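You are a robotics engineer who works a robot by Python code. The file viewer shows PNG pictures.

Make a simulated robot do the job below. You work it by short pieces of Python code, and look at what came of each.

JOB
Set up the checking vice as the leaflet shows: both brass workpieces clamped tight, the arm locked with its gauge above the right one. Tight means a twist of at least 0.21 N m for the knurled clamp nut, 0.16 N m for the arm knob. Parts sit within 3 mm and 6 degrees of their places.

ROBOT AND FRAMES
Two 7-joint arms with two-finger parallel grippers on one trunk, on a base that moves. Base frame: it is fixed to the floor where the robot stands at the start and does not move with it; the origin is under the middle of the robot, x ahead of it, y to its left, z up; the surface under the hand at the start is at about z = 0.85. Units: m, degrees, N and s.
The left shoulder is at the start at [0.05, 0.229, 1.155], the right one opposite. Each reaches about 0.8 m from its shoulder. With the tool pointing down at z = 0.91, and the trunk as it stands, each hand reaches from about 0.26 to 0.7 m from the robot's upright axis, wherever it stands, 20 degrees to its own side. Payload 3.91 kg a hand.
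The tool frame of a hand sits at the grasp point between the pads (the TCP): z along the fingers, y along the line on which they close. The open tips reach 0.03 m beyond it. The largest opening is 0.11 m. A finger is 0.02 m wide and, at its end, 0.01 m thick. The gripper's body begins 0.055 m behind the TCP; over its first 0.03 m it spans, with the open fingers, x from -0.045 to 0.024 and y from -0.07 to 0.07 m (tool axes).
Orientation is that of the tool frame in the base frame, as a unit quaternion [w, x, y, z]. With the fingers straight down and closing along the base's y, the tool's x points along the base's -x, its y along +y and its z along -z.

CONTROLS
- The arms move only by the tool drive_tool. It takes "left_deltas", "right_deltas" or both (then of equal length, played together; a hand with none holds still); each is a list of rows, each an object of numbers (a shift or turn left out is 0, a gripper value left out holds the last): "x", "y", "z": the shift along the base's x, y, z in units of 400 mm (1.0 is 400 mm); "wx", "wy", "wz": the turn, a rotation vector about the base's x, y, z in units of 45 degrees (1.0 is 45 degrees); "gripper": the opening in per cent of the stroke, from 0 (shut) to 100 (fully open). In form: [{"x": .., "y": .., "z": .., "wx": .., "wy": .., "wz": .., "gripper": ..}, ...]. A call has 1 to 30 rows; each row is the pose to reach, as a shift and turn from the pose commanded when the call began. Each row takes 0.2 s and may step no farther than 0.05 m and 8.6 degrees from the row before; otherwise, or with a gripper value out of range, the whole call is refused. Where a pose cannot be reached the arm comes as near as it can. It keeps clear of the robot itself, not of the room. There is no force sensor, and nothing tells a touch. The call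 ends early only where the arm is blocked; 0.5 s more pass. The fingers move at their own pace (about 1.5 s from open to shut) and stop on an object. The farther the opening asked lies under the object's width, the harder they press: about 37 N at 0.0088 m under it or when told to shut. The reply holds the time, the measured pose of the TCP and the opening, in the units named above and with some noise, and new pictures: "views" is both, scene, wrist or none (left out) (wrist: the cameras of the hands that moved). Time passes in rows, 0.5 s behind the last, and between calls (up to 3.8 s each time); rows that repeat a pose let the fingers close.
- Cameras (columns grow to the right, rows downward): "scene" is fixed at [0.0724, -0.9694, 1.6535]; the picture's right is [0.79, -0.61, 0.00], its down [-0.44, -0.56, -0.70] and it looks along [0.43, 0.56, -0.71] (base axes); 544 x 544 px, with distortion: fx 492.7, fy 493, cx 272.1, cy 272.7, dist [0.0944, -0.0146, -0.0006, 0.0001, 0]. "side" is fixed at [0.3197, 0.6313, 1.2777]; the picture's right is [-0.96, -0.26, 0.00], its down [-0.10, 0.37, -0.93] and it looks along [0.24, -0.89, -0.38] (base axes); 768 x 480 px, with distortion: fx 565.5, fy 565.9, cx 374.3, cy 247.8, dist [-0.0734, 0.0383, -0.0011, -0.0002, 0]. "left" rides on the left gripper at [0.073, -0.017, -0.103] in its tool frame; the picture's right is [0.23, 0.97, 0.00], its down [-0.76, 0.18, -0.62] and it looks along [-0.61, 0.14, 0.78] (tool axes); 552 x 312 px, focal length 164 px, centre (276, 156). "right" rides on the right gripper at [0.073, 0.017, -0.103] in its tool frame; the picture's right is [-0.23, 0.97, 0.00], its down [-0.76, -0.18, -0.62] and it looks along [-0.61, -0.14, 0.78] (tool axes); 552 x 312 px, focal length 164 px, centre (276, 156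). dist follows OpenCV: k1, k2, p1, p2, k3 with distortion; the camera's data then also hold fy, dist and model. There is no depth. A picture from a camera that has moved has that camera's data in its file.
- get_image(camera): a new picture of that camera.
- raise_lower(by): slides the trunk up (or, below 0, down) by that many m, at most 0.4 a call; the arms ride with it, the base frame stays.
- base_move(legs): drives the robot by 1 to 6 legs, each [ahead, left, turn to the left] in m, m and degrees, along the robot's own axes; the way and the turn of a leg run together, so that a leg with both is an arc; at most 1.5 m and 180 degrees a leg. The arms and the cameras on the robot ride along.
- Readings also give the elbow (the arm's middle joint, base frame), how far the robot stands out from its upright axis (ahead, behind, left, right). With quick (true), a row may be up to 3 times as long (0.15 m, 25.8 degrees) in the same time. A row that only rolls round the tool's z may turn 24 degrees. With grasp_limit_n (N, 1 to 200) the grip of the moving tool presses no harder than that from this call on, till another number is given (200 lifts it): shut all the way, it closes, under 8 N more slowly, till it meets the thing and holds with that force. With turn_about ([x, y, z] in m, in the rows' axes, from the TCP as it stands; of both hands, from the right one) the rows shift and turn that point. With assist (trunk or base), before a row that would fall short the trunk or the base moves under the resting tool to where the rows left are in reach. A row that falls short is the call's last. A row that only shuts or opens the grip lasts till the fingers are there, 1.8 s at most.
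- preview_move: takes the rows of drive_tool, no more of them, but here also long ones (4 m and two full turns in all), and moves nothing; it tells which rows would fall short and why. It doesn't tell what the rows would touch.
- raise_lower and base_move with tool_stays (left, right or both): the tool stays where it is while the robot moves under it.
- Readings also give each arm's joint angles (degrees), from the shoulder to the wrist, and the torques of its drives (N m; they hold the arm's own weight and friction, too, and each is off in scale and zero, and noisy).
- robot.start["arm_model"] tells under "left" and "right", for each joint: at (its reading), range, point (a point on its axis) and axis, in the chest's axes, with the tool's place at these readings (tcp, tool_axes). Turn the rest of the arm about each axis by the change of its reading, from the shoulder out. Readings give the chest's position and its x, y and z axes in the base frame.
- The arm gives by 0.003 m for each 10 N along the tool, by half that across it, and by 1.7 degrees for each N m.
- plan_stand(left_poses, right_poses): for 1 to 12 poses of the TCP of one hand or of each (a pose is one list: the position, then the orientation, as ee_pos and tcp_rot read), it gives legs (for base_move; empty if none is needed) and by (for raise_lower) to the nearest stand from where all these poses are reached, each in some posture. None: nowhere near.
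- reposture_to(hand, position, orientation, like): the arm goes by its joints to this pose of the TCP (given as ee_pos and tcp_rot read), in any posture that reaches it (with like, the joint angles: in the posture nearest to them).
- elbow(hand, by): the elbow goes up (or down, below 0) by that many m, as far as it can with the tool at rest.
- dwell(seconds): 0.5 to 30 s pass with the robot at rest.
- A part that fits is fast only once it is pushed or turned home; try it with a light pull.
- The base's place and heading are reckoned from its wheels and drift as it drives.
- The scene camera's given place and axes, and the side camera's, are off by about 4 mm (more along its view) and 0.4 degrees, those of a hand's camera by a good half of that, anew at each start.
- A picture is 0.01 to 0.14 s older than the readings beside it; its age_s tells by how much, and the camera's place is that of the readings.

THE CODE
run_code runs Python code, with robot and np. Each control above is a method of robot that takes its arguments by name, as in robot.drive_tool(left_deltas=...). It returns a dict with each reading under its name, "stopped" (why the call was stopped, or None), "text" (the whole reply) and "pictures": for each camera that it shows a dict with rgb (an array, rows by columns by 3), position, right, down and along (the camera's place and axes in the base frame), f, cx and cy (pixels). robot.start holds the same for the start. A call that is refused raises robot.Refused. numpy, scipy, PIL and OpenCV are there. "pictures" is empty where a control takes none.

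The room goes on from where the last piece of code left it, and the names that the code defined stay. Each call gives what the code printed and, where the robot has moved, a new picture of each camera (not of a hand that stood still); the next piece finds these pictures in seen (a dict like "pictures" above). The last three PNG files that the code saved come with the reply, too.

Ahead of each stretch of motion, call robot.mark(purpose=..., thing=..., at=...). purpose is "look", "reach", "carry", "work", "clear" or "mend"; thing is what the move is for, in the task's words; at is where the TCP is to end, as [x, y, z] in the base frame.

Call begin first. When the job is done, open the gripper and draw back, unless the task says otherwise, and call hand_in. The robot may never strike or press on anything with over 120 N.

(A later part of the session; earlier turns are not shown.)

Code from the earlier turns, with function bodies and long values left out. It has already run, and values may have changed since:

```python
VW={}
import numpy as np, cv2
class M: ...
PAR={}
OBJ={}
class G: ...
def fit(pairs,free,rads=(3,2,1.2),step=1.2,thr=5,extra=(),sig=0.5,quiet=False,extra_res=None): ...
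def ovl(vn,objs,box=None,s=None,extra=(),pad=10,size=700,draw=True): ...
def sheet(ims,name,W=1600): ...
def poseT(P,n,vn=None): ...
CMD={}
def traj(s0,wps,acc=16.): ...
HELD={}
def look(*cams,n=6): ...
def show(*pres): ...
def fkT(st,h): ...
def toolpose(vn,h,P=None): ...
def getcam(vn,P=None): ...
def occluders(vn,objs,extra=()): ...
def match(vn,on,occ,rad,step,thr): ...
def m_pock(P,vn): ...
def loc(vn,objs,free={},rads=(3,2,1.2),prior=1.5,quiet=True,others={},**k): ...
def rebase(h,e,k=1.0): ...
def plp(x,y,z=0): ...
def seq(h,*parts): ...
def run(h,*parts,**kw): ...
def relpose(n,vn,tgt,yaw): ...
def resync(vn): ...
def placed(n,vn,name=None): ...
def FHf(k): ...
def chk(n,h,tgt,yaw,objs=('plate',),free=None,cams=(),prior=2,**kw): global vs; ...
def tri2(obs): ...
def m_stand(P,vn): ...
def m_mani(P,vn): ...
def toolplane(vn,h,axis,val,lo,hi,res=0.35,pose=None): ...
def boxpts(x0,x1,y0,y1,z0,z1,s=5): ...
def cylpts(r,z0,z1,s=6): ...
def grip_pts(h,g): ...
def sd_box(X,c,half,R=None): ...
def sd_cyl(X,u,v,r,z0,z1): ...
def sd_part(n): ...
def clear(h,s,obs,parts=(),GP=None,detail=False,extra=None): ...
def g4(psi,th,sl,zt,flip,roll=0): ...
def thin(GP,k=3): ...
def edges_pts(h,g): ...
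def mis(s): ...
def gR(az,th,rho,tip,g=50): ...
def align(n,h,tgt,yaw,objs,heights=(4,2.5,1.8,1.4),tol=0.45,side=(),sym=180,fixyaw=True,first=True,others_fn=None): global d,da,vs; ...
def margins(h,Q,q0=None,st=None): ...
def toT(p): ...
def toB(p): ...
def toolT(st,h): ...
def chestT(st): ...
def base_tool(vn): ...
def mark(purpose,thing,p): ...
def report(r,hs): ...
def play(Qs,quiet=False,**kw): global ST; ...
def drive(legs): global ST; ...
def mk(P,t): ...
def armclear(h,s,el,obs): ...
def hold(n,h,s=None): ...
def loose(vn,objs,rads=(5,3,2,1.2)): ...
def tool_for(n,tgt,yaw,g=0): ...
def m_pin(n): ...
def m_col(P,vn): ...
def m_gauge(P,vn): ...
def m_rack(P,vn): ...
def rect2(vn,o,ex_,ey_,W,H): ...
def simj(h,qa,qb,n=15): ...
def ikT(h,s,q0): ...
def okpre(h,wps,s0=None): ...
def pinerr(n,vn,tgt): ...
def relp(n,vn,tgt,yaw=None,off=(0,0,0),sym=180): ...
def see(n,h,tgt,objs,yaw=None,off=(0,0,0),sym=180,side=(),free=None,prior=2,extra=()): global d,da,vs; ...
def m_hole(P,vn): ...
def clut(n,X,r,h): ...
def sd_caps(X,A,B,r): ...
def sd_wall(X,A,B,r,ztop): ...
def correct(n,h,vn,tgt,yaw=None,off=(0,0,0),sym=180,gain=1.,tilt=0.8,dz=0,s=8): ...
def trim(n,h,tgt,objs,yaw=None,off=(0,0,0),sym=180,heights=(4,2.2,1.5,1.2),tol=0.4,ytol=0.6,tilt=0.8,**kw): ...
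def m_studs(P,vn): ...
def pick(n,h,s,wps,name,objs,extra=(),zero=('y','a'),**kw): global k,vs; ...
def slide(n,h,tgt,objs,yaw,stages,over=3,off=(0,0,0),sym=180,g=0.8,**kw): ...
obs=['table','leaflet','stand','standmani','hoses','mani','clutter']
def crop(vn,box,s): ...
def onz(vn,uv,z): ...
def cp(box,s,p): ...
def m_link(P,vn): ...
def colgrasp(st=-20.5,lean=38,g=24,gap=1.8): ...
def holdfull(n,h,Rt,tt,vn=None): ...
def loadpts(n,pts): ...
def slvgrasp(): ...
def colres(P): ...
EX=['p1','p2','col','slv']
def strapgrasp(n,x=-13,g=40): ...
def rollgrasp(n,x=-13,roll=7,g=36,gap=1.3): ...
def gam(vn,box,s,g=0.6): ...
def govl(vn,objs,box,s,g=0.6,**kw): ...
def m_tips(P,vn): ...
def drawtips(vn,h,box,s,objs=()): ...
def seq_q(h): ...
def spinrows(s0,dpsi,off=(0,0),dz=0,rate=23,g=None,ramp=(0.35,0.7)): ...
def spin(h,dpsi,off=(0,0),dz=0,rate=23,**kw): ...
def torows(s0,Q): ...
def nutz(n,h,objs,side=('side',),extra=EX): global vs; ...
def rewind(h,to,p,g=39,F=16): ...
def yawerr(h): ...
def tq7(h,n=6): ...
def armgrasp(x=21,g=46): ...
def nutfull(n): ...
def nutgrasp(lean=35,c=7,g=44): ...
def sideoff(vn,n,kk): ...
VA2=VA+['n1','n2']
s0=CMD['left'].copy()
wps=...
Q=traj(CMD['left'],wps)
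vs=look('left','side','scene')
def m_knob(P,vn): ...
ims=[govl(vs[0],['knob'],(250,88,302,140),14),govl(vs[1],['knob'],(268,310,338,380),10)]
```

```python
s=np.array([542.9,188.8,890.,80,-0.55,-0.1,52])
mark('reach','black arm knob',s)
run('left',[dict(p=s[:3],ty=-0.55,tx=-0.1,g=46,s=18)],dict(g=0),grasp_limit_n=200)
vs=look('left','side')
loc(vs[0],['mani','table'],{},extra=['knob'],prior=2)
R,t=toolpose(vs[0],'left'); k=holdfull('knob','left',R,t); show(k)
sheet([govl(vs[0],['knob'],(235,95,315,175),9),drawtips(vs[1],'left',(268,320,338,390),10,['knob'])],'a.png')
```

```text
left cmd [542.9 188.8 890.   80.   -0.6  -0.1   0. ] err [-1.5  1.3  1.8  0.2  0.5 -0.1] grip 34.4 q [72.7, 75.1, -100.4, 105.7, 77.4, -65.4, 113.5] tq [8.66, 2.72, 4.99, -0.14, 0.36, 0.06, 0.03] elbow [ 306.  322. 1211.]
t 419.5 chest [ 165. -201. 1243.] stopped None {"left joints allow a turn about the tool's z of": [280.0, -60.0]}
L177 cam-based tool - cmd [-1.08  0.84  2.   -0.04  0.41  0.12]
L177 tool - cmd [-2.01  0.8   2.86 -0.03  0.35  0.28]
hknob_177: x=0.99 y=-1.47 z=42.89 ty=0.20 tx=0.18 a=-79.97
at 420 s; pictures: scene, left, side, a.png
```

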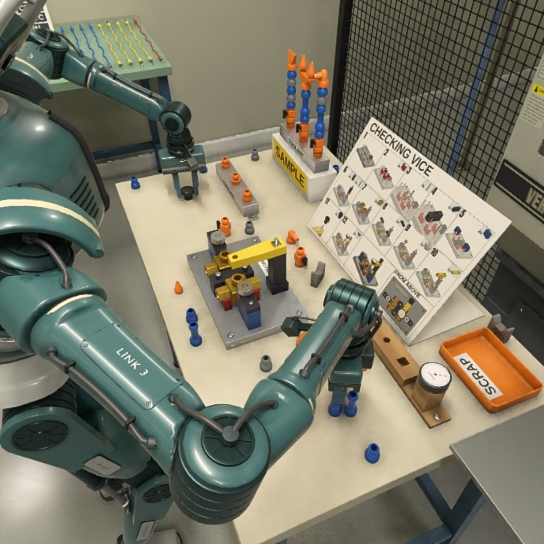

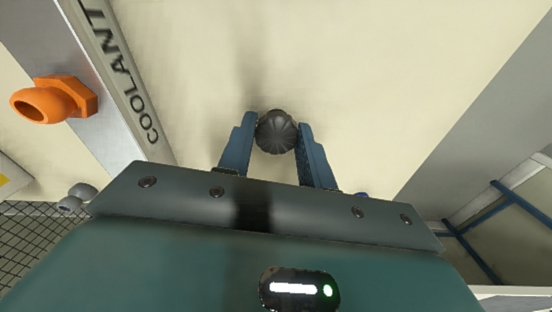

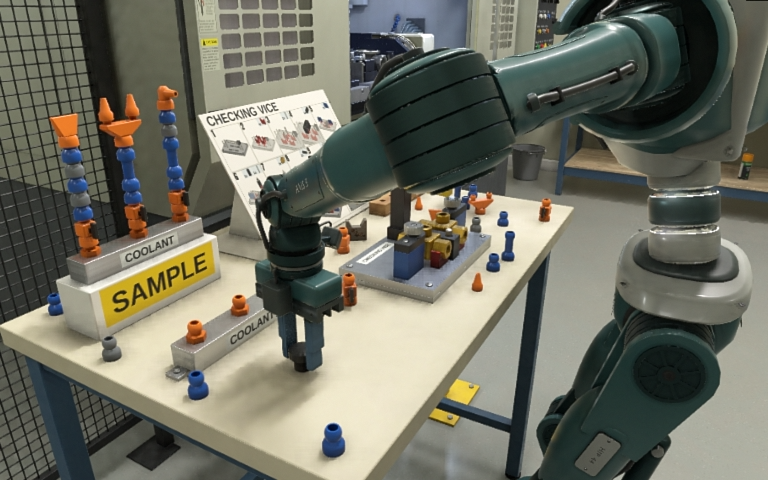

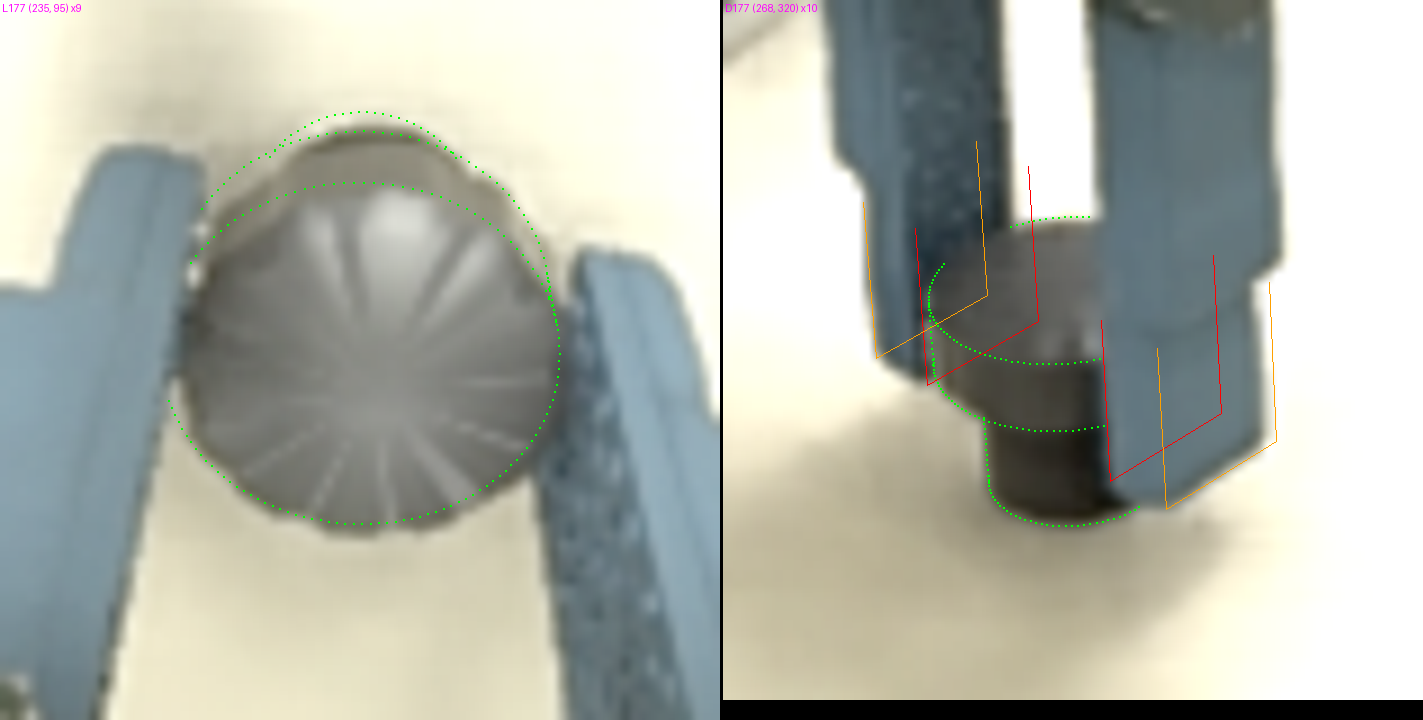

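```python
for v_ in vs: VW[v_]['held']=dict(HELD)
PAR[k+'.y']=-0.2; PAR[k+'.x']=0.3
loc(vs[0],['mani','table','knob'],{k+'.x':1,k+'.y':0.4,k+'.z':0.5},others={vs[1]:['knob']},prior=1.5,quiet=False)
show(k)
sheet([govl(vs[0],['knob'],(235,95,315,175),9),drawtips(vs[1],'left',(268,320,338,390),10,['knob'])],'a.png')
stud=np.array([618.6,-238.0,1015.]); 
sT=tool_for('knob',stud+[0,0,22],83+PAR[k+'.a']); print(sT)
wps=[dict(z=960,r=30,s=25),dict(u=575,v=20,z=1085,r=70,s=38),dict(u=sT[0],v=sT[1],z=1110,a=sT[3],ty=-0.55,tx=0,r=25,s=38),dict(z=sT[2],s=15)]
okpre('left',wps); Q=traj(CMD['left'],wps); print(len(Q)); 
ld=loadpts('knob',cylpts(17.5,0,30))
for s in Q[3:]: print(np.round(s[:3]),clear('left',s,obs[1:],['arm','col','n1','n2'],extra=ld,detail=1))
```

```text
L177/mani n205 e0.49 L177/table n155 e0.05 L177/knob n141 e0.39 D177/knob n97 e0.32
L177: tx=-0.79(0.15) ty=0.24(0.40) tz=0.84(0.05) rx=0.09(0.04) ry=0.19(0.04) rz=0.01(0.05) 
hknob_177: x=0.51(0.13) y=-0.27(0.08) z=42.06(0.21) 
L177 tool - cmd [-1.86  1.08  2.83 -0.03  0.35  0.32]
hknob_177: x=0.51 y=-0.27 z=42.06 ty=0.20 tx=0.18 a=-79.97
[ 618.5089 -237.6217 1079.0611   82.9994   -0.202     0.1831    0.    ]
preview: every row is in reach | my margin 16 err 0.0 end q [ 107.    5. -107.   82.  109.  -78.  156.]
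18
[547. 169. 975.] [(('load', 'mani'), 96.6)]
[552. 141. 995.] [(('load', 'mani'), 99.5)]
[ 558.  112. 1017.] [(('load', 'clutter'), 100.3)]
[ 563.   83. 1039.] [(('load', 'clutter'), 99.3)]
[ 569.   53. 1059.] [(('load', 'clutter'), 109.9)]
[ 575.   20. 1075.] [(('load', 'clutter'), 124.8)]
[ 581.  -14. 1086.] [(('load', 'n1'), 116.1)]
[ 587.  -50. 1092.] [(('load', 'n1'), 105.6)]
[ 593.  -86. 1095.] [(('load', 'n1'), 102.9)]
[ 599. -122. 1099.] [(('load', 'arm'), 99.2)]
[ 605. -158. 1102.] [(('load', 'col'), 71.2)]
[ 611. -194. 1106.] [(('load', 'col'), 52.2)]
[ 616. -225. 1107.] [(('load', 'col'), 49.7)]
[ 618. -237. 1088.] [(('load', 'col'), 32.0)]
[ 619. -238. 1079.] [(('load', 'col'), 22.9)]
at 420 s; pictures: scene, side, a.png
```

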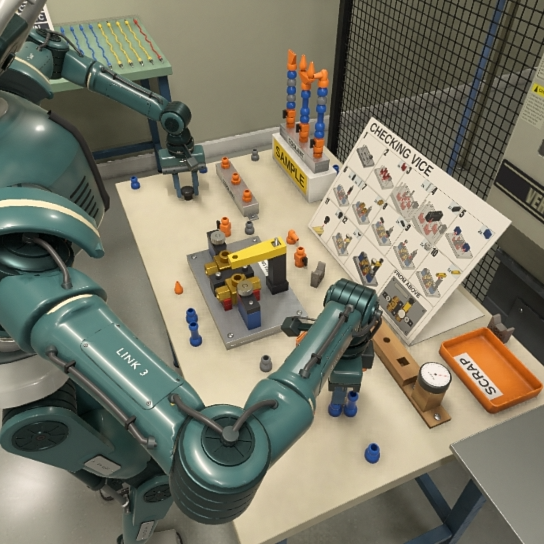

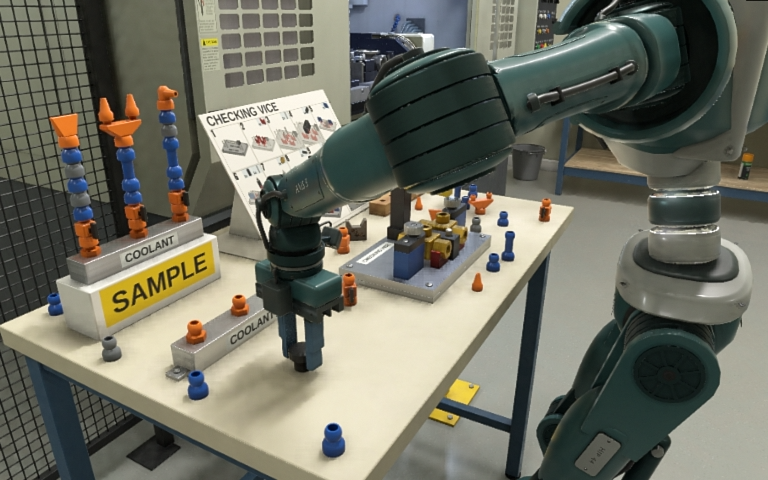

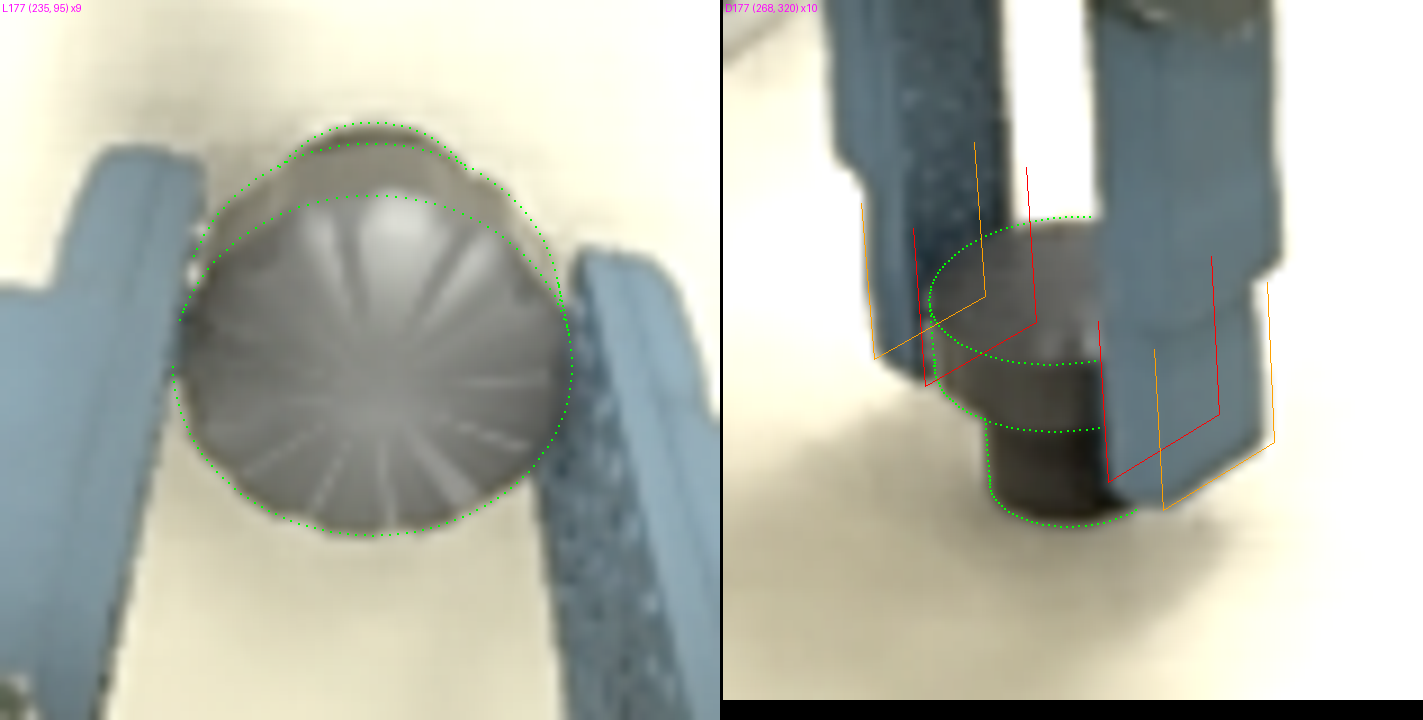

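```python
sT=tool_for('knob',stud+[0,0,36],83+PAR[k+'.a'])
wps=[dict(z=960,r=30,s=25),dict(u=575,v=20,z=1070,r=70,s=36),dict(u=sT[0],v=sT[1],z=sT[2],a=sT[3],ty=-0.6,tx=0,s=36)]
assert okpre('left',wps)
mark('carry','black arm knob',[sT[0],sT[1],1050])
run('left',wps)
vs=look('left','side','scene')
sheet([ovl(vs[0],VA2+['knob','arm','col'],box=(100,0,500,200),s=3.9,extra=EX)],'a.png')
sheet([govl(vs[1],['knob','arm','col','slv'],(370,120,460,210),8),govl(vs[2],['knob','arm','col','slv'],(225,195,305,275),9)],'b.png')
```

```text
preview: every row is in reach | my margin 16 err 0.0 end q [ 108.    5. -105.   82.  109.  -80.  156.]
left cmd [ 618.5 -237.6 1093.1   83.    -0.6    0.     0. ] err [ 0.  -0.5  0.8 -0.   0.7 -0.1] grip 34.4 q [94.0, 7.0, -87.7, 82.5, 93.6, -93.2, 158.3] tq [14.74, 0.86, 5.9, -1.09, 0.36, 0.14, -0.02] elbow [ 522.   50. 1265.]
t 423.3 chest [ 165. -201. 1243.] stopped None {"left joints allow a turn about the tool's z of": [330.0, -10.0]}
L178 cam-based tool - cmd [ 0.46 -0.51  0.37 -0.    0.7   0.01]
at 423 s; pictures: scene, left, side, a.png, b.png
```

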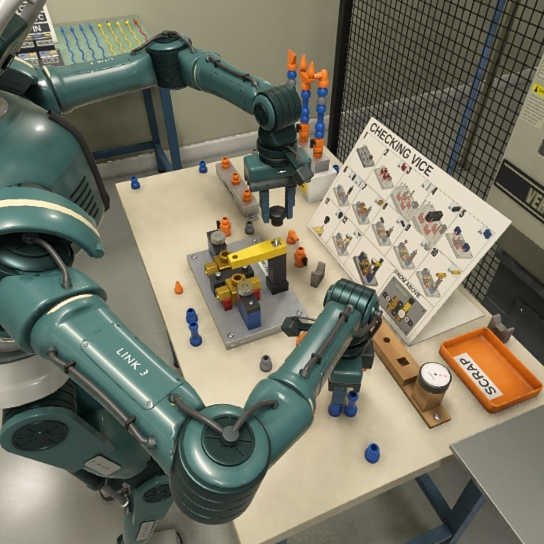

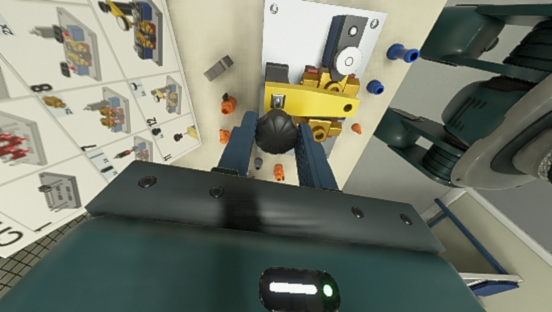

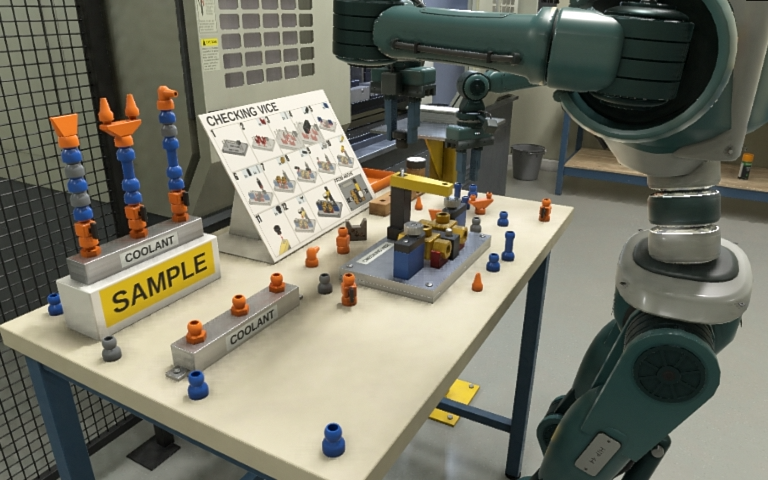

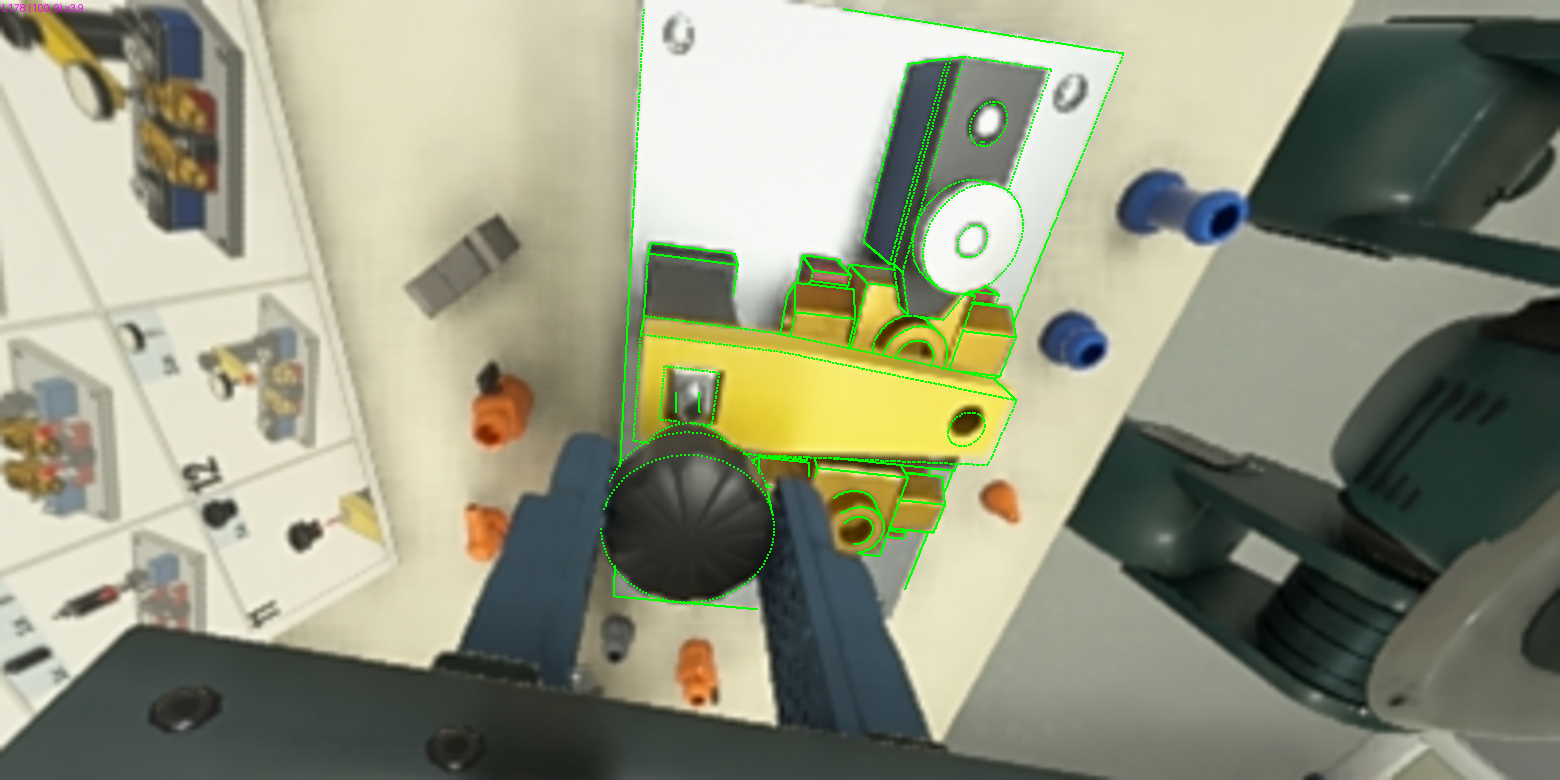

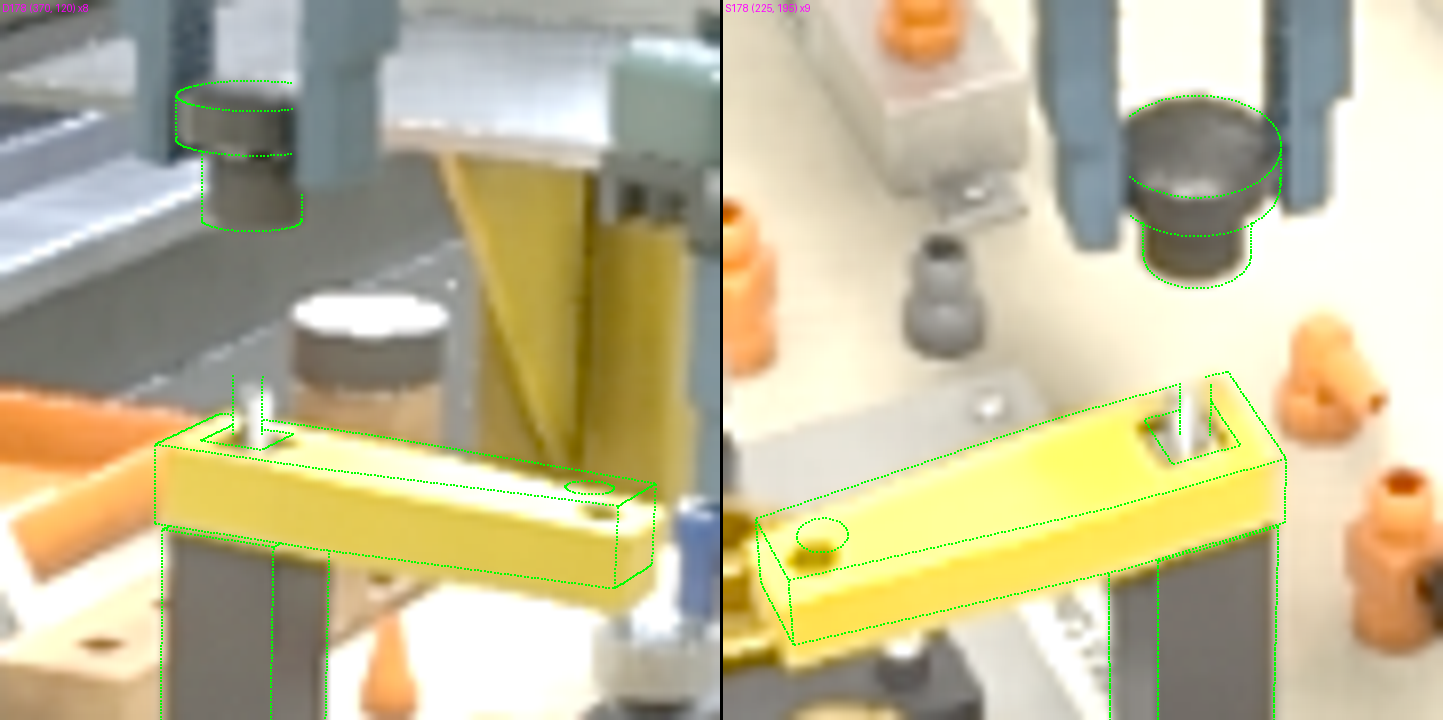

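```python
show('COL') if any(k_.startswith('COL') for k_ in PAR) else None
e=loc(vs[0],VA2,{},extra=EX+['arm','knob'],prior=2)
PAR['armp.ty']=3; PAR['armp.u']-=1.2; PAR['armp.z']-=1; PAR['colp.u']-=1.5
fit({vs[0]:['arm','col','slv'],vs[1]:['arm','col','slv'],vs[2]:['arm','col','slv']},{'armp.u':2,'armp.v':1,'armp.z':2,'armp.a':1,'armp.ty':3,'armp.tx':1,'colp.u':2,'colp.v':1,'slvp.u':1,'slvp.v':1,'slvp.ty':1.5,'slvp.tx':1,'slvp.z':0.7},extra=VA2+['knob'])
sheet([govl(vs[0],['arm','col','slv'],(255,78,305,128),14),govl(vs[0],['arm','col','slv'],(255,78,305,128),14,draw=False)],'a.png')
sheet([govl(vs[1],['knob','arm','col','slv'],(385,155,425,195),18),govl(vs[2],['knob','arm','col','slv'],(260,225,296,261),20)],'b.png')
sheet([crop(vs[1],(385,155,425,195),18),crop(vs[2],(260,225,296,261),20)],'c.png')
```

```text
COL: w=15.70 L=135.22 r=3.40 h=19.47
L178 tool - cmd [-0.18 -0.31  2.24  0.01  0.64 -0.04]
L178/arm n407 e0.36 L178/col n21 e0.86 L178/slv n154 e0.36 D178/arm n404 e0.22 D178/col n21 e0.58 D178/slv n181 e0.26 S178/arm n409 e0.26 S178/col n17 e0.19 S178/slv n188 e0.35
armp: u=617.95(0.09) v=-236.75(0.11) z=130.49(0.13) a=180.11(0.09) ty=3.18(0.13) tx=0.32(0.26) 
colp: u=618.28(0.27) v=-238.94(0.62) 
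slvp: u=618.57(0.23) v=-238.32(0.31) ty=0.19(0.25) tx=-0.33(0.25) z=49.01(0.30)
at 423 s; pictures: a.png, b.png, c.png
```

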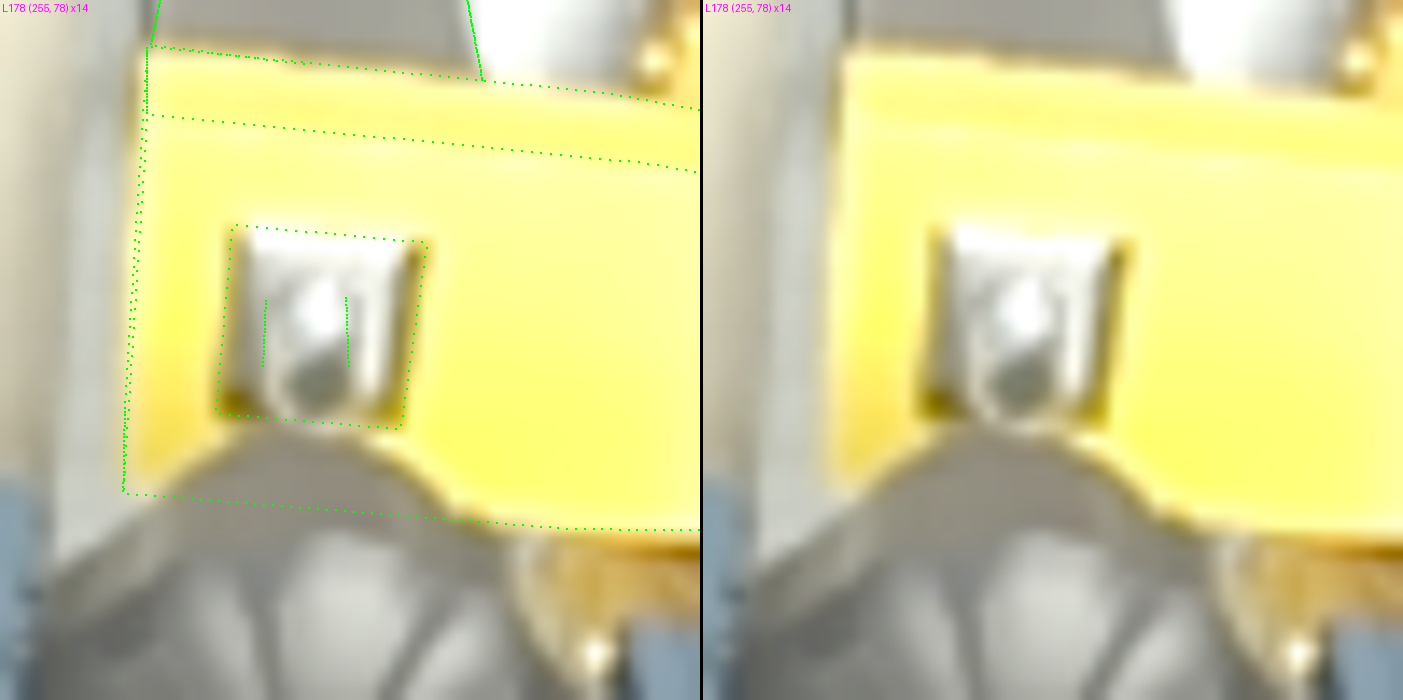

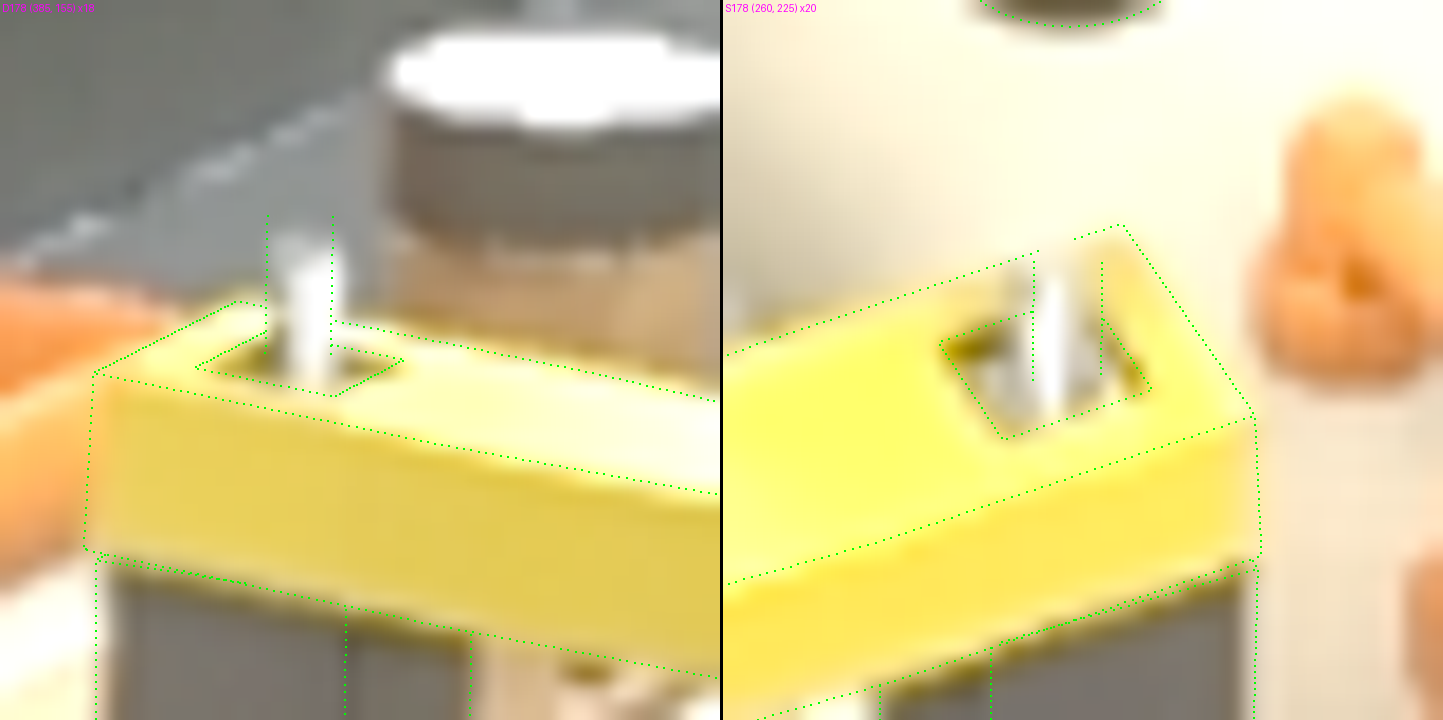

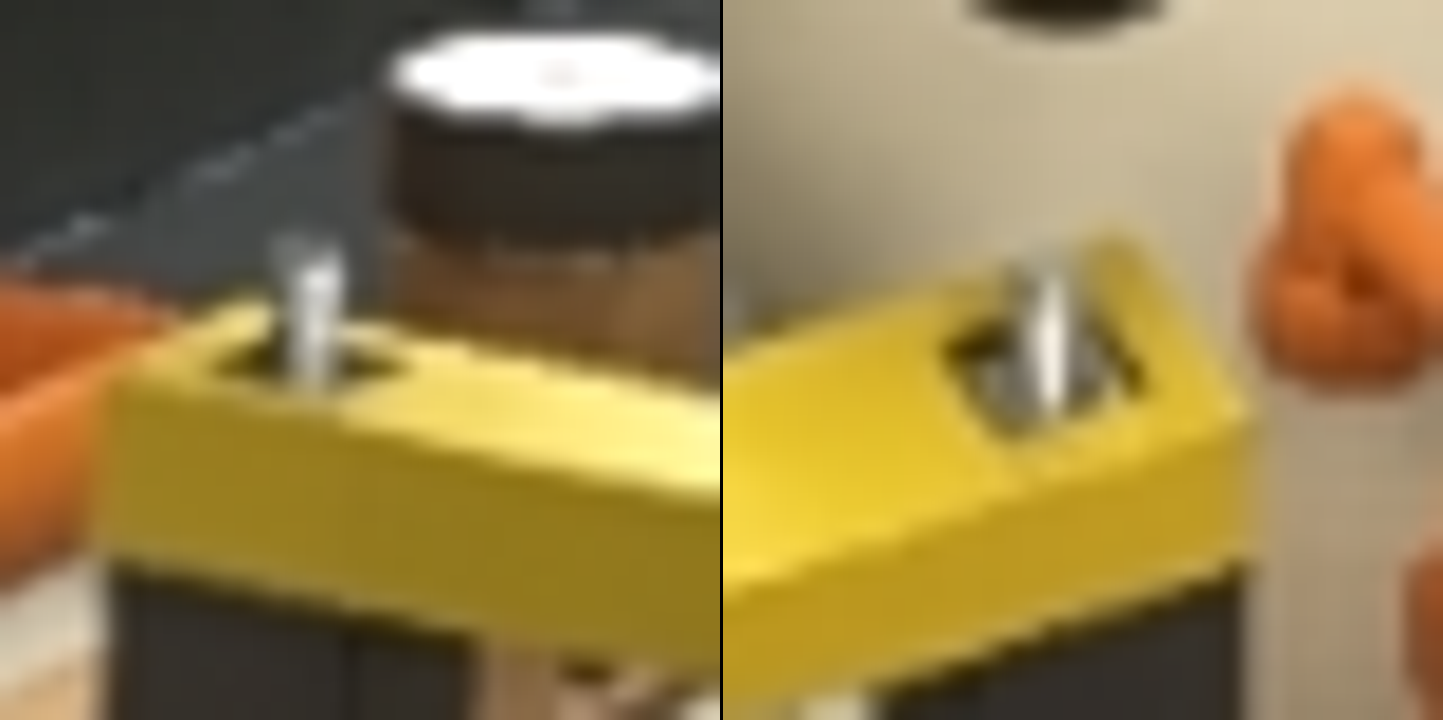

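```python
from scipy.optimize import least_squares
ob={vs[0]:(277.2,105.2),vs[1]:(401.6,168.1),vs[2]:(275.65,237.6)}
f=lambda X:np.concatenate([getcam(v_).proj(X[None])[0]-ob[v_] for v_ in ob])
r=least_squares(f,np.array([618.,-238,1013])); print(r.x,r.fun.round(2))
for z_ in (1010,1012,1014): print(z_,onz(vs[0],ob[vs[0]],z_) if True else None)
old={q:PAR[k+'.'+q] for q in 'xyz'}
fit({vs[0]:['knob'],vs[1]:['knob'],vs[2]:['knob']},{k+'.x':0.4,k+'.y':0.3,k+'.z':0.5},extra=VA2+['arm'])
print(old); relp('knob',vs[0],r.x)
sheet([govl(vs[1],['knob'],(380,120,425,165),16),govl(vs[2],['knob'],(258,196,298,236),18)],'b.png')
```

```text
[ 616.9217 -236.7425 1012.631 ] [ 0.15  0.06 -0.31 -0.17  0.04  0.28]
1010 [ 616.9767 -235.7541 1010.    ]
1012 [ 617.0726 -236.5423 1012.    ]
1014 [ 617.1685 -237.3305 1014.    ]
L178/knob n136 e0.40 D178/knob n115 e0.50 S178/knob n127 e0.35
hknob_177: x=0.23(0.14) y=-0.03(0.07) z=42.83(0.21) 
{'x': np.float64(0.5127170975219233), 'y': np.float64(-0.27095329763207676), 'z': np.float64(42.05886360452819)}
   knob minus target [ 1.44 -1.45 39.84] yaw 0 up axis [-0.19  0.27]
at 423 s; pictures: b.png
```

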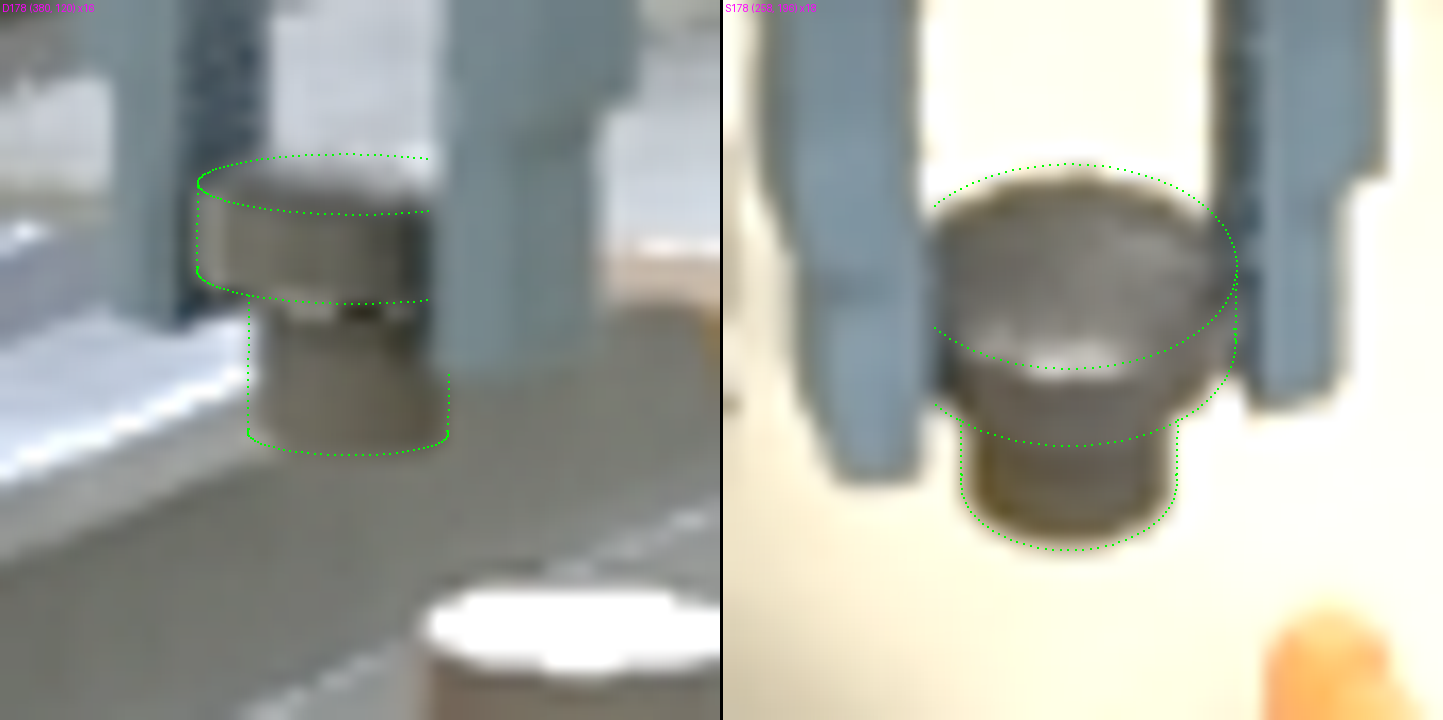

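```python
stud=np.array([617.0,-236.9,1012.7])
VA3=VA2+['arm']
run('left',[correct('knob','left',vs[0],stud,None,(0,0,0),360,0.95,0.6,3.0-39.8-0.5,s=14)],quiet=True)
see('knob','left',stud,VA3,None,(0,0,0),360,side=('side','scene'),extra=EX)
sheet([govl(vs[1],['knob','arm'],(378,138,428,188),14),govl(vs[2],['knob','arm'],(255,210,300,255),16)],'b.png')
sheet([crop(vs[1],(378,138,428,188),14),crop(vs[2],(255,210,300,255),16)],'c.png')
```

```text
L179 cam-based tool - cmd [ 1.09  2.03  0.55 -0.    0.92  0.01]
L179 tool - cmd [ 0.41  0.85  1.88  0.07  1.06 -0.05]
   knob minus target [0.63 0.78 2.11] yaw 0 up axis [-0.04  0.52]
at 425 s; pictures: scene, left, side, b.png, c.png
```

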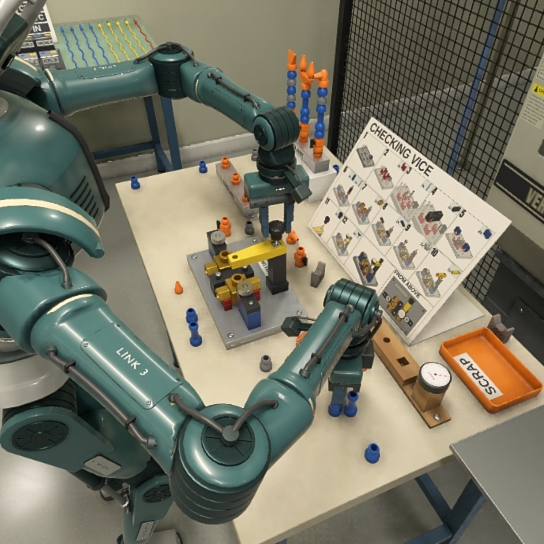

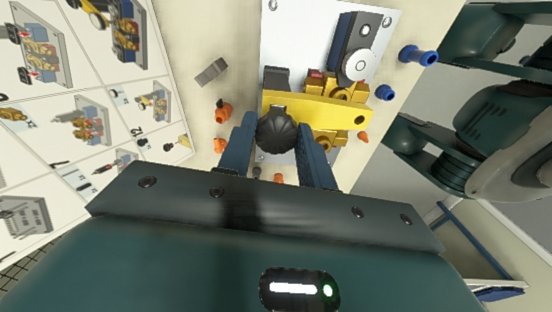

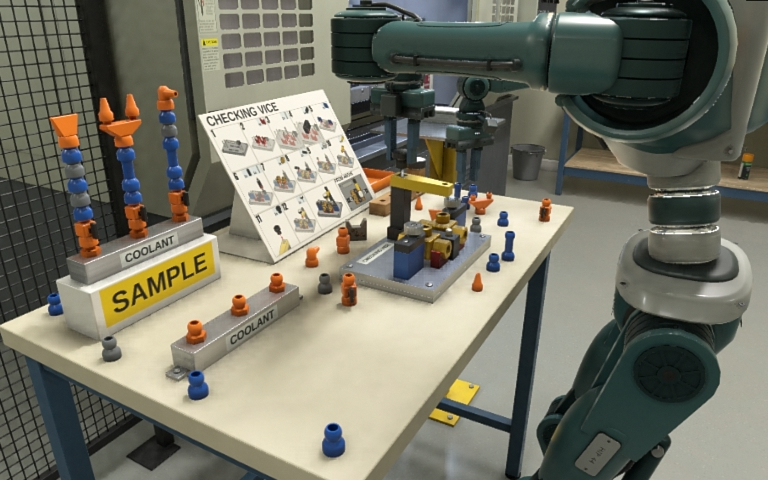

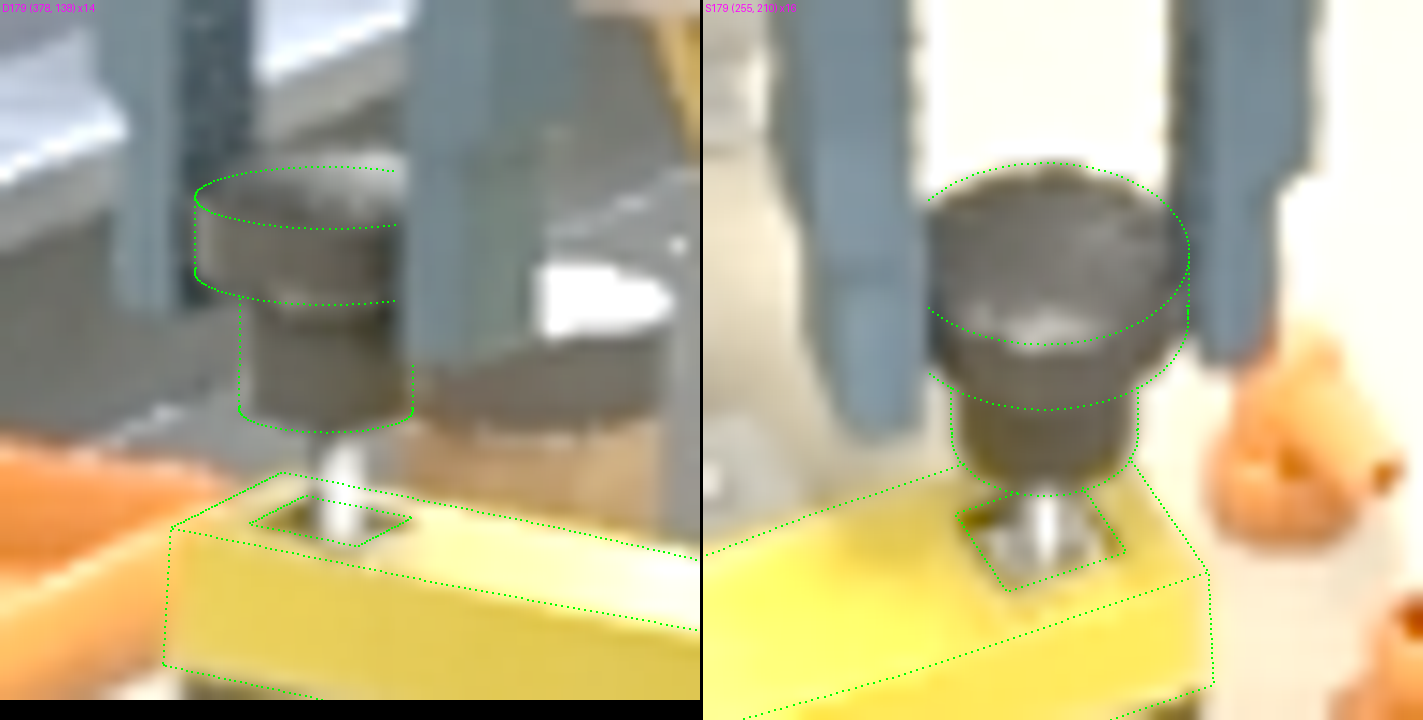

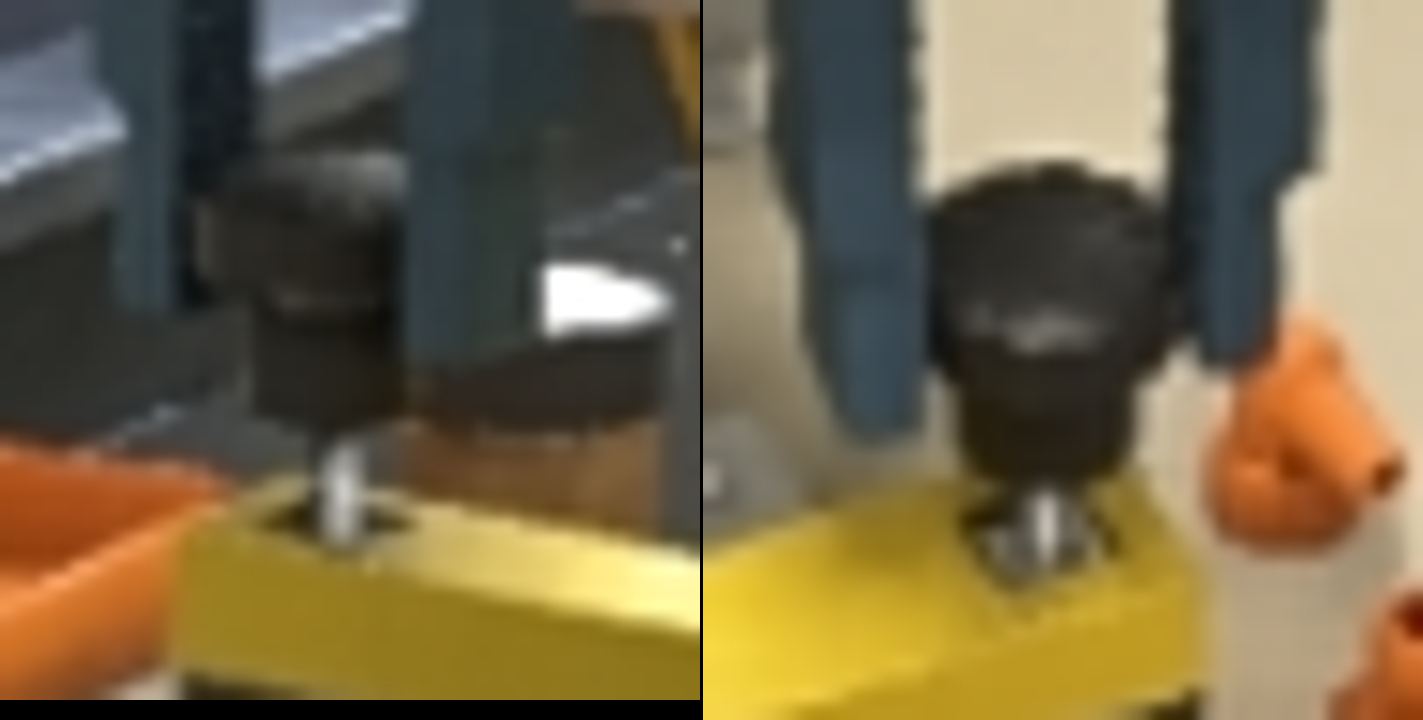

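```python
w=correct('knob','left',vs[0],stud,None,(0,0,0),360,1.0,0.6,-0.8,s=4); w['vc']=2
run('left',[w,dict(dz=-6,s=3)],quiet=False)
see('knob','left',stud,VA3,None,(0,0,0),360,side=('side','scene'),extra=EX,prior=3)
sheet([govl(vs[1],['knob','arm'],(378,138,428,188),14),govl(vs[2],['knob','arm'],(255,210,300,255),16)],'b.png')
```

```text
left cmd [ 616.7 -237.5 1049.    83.    -1.1    0.2    0. ] err [ 0.7  1.3  1.1  0.1  0.5 -0. ] grip 34.4 q [89.9, 7.0, -90.4, 82.9, 90.0, -90.2, 158.6] tq [14.92, 0.64, 5.85, -1.2, 0.28, 0.13, -0.03] elbow [ 524.   47. 1241.]
t 425.4 chest [ 165. -201. 1243.] stopped None {"left joints allow a turn about the tool's z of": [330.0, -10.0]}
L180 cam-based tool - cmd [1.65 1.27 1.12 0.03 0.52 0.37]
L180 tool - cmd [0.41 0.19 2.3  0.05 0.73 0.28]
   knob minus target [-0.22 -0.38 -4.27] yaw 0 up axis [ 0.28 -0.16]
at 425 s; pictures: scene, left, side, b.png
```

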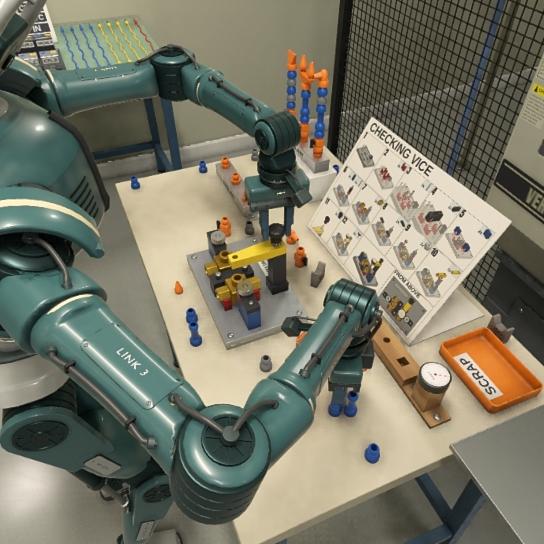

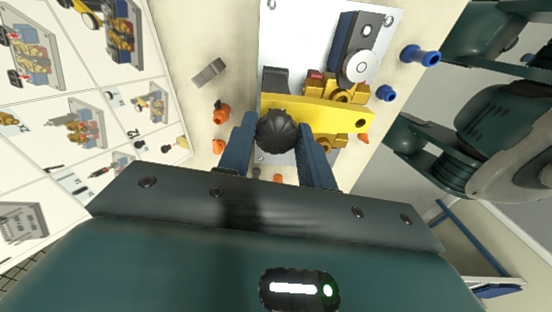

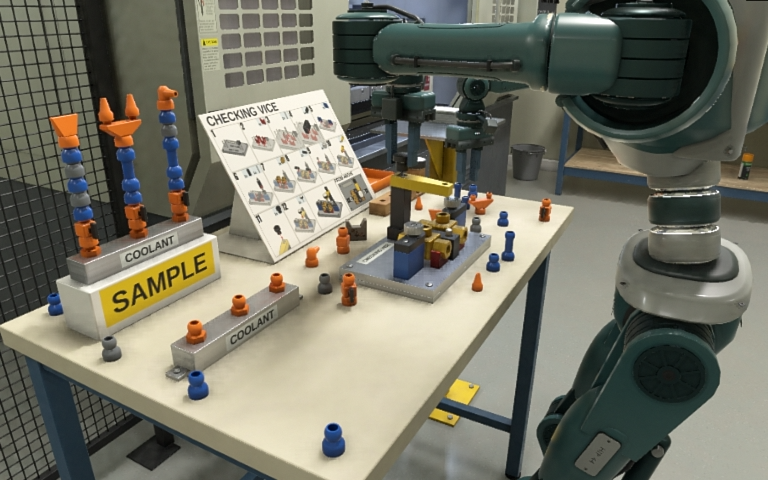

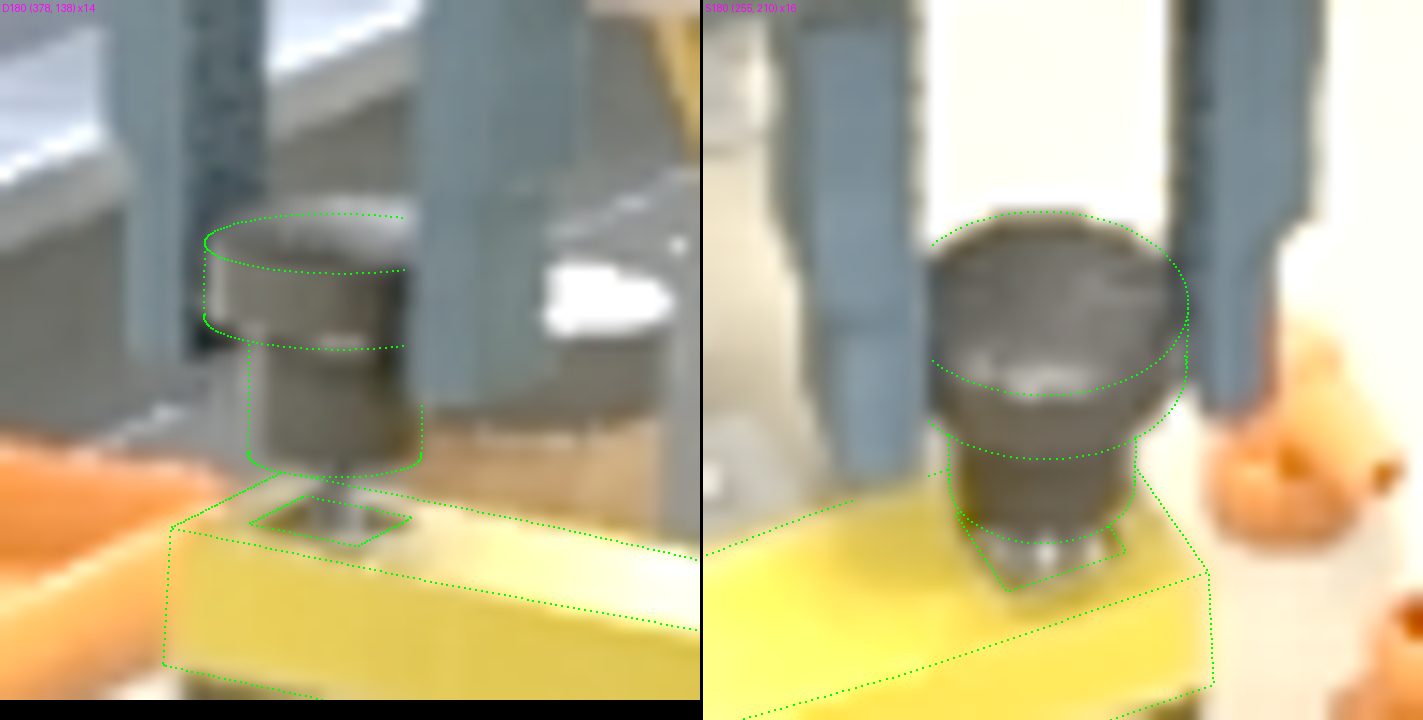

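```python
run('left',[dict(dz=-6,s=3)],quiet=False)
see('knob','left',stud,VA3,None,(0,0,0),360,side=('side','scene'),extra=EX,prior=3)
sheet([govl(vs[1],['knob','arm'],(378,138,428,188),14),govl(vs[2],['knob','arm'],(255,210,300,255),16)],'b.png')
```

```text
left cmd [ 616.7 -237.5 1043.    83.    -1.1    0.2    0. ] err [ 1.   1.4  4.1  0.2  0.5 -0.3] grip 34.4 q [89.5, 7.1, -90.6, 83.1, 89.4, -89.7, 158.8] tq [12.3, -1.34, 4.46, -0.31, 0.72, 0.07, 0.06] elbow [ 525.   50. 1236.]
t 426.2 chest [ 165. -201. 1243.] stopped None {"left joints allow a turn about the tool's z of": [330.0, -10.0]}
L181 cam-based tool - cmd [ 1.23  1.1   3.7   0.05  0.66 -0.12]
L181 tool - cmd [ 0.72  0.89  3.77  0.17  0.85 -0.19]
   knob minus target [ 0.43  0.18 -8.8 ] yaw 0 up axis [-0.18  0.02]
at 426 s; pictures: scene, left, side, b.png
```

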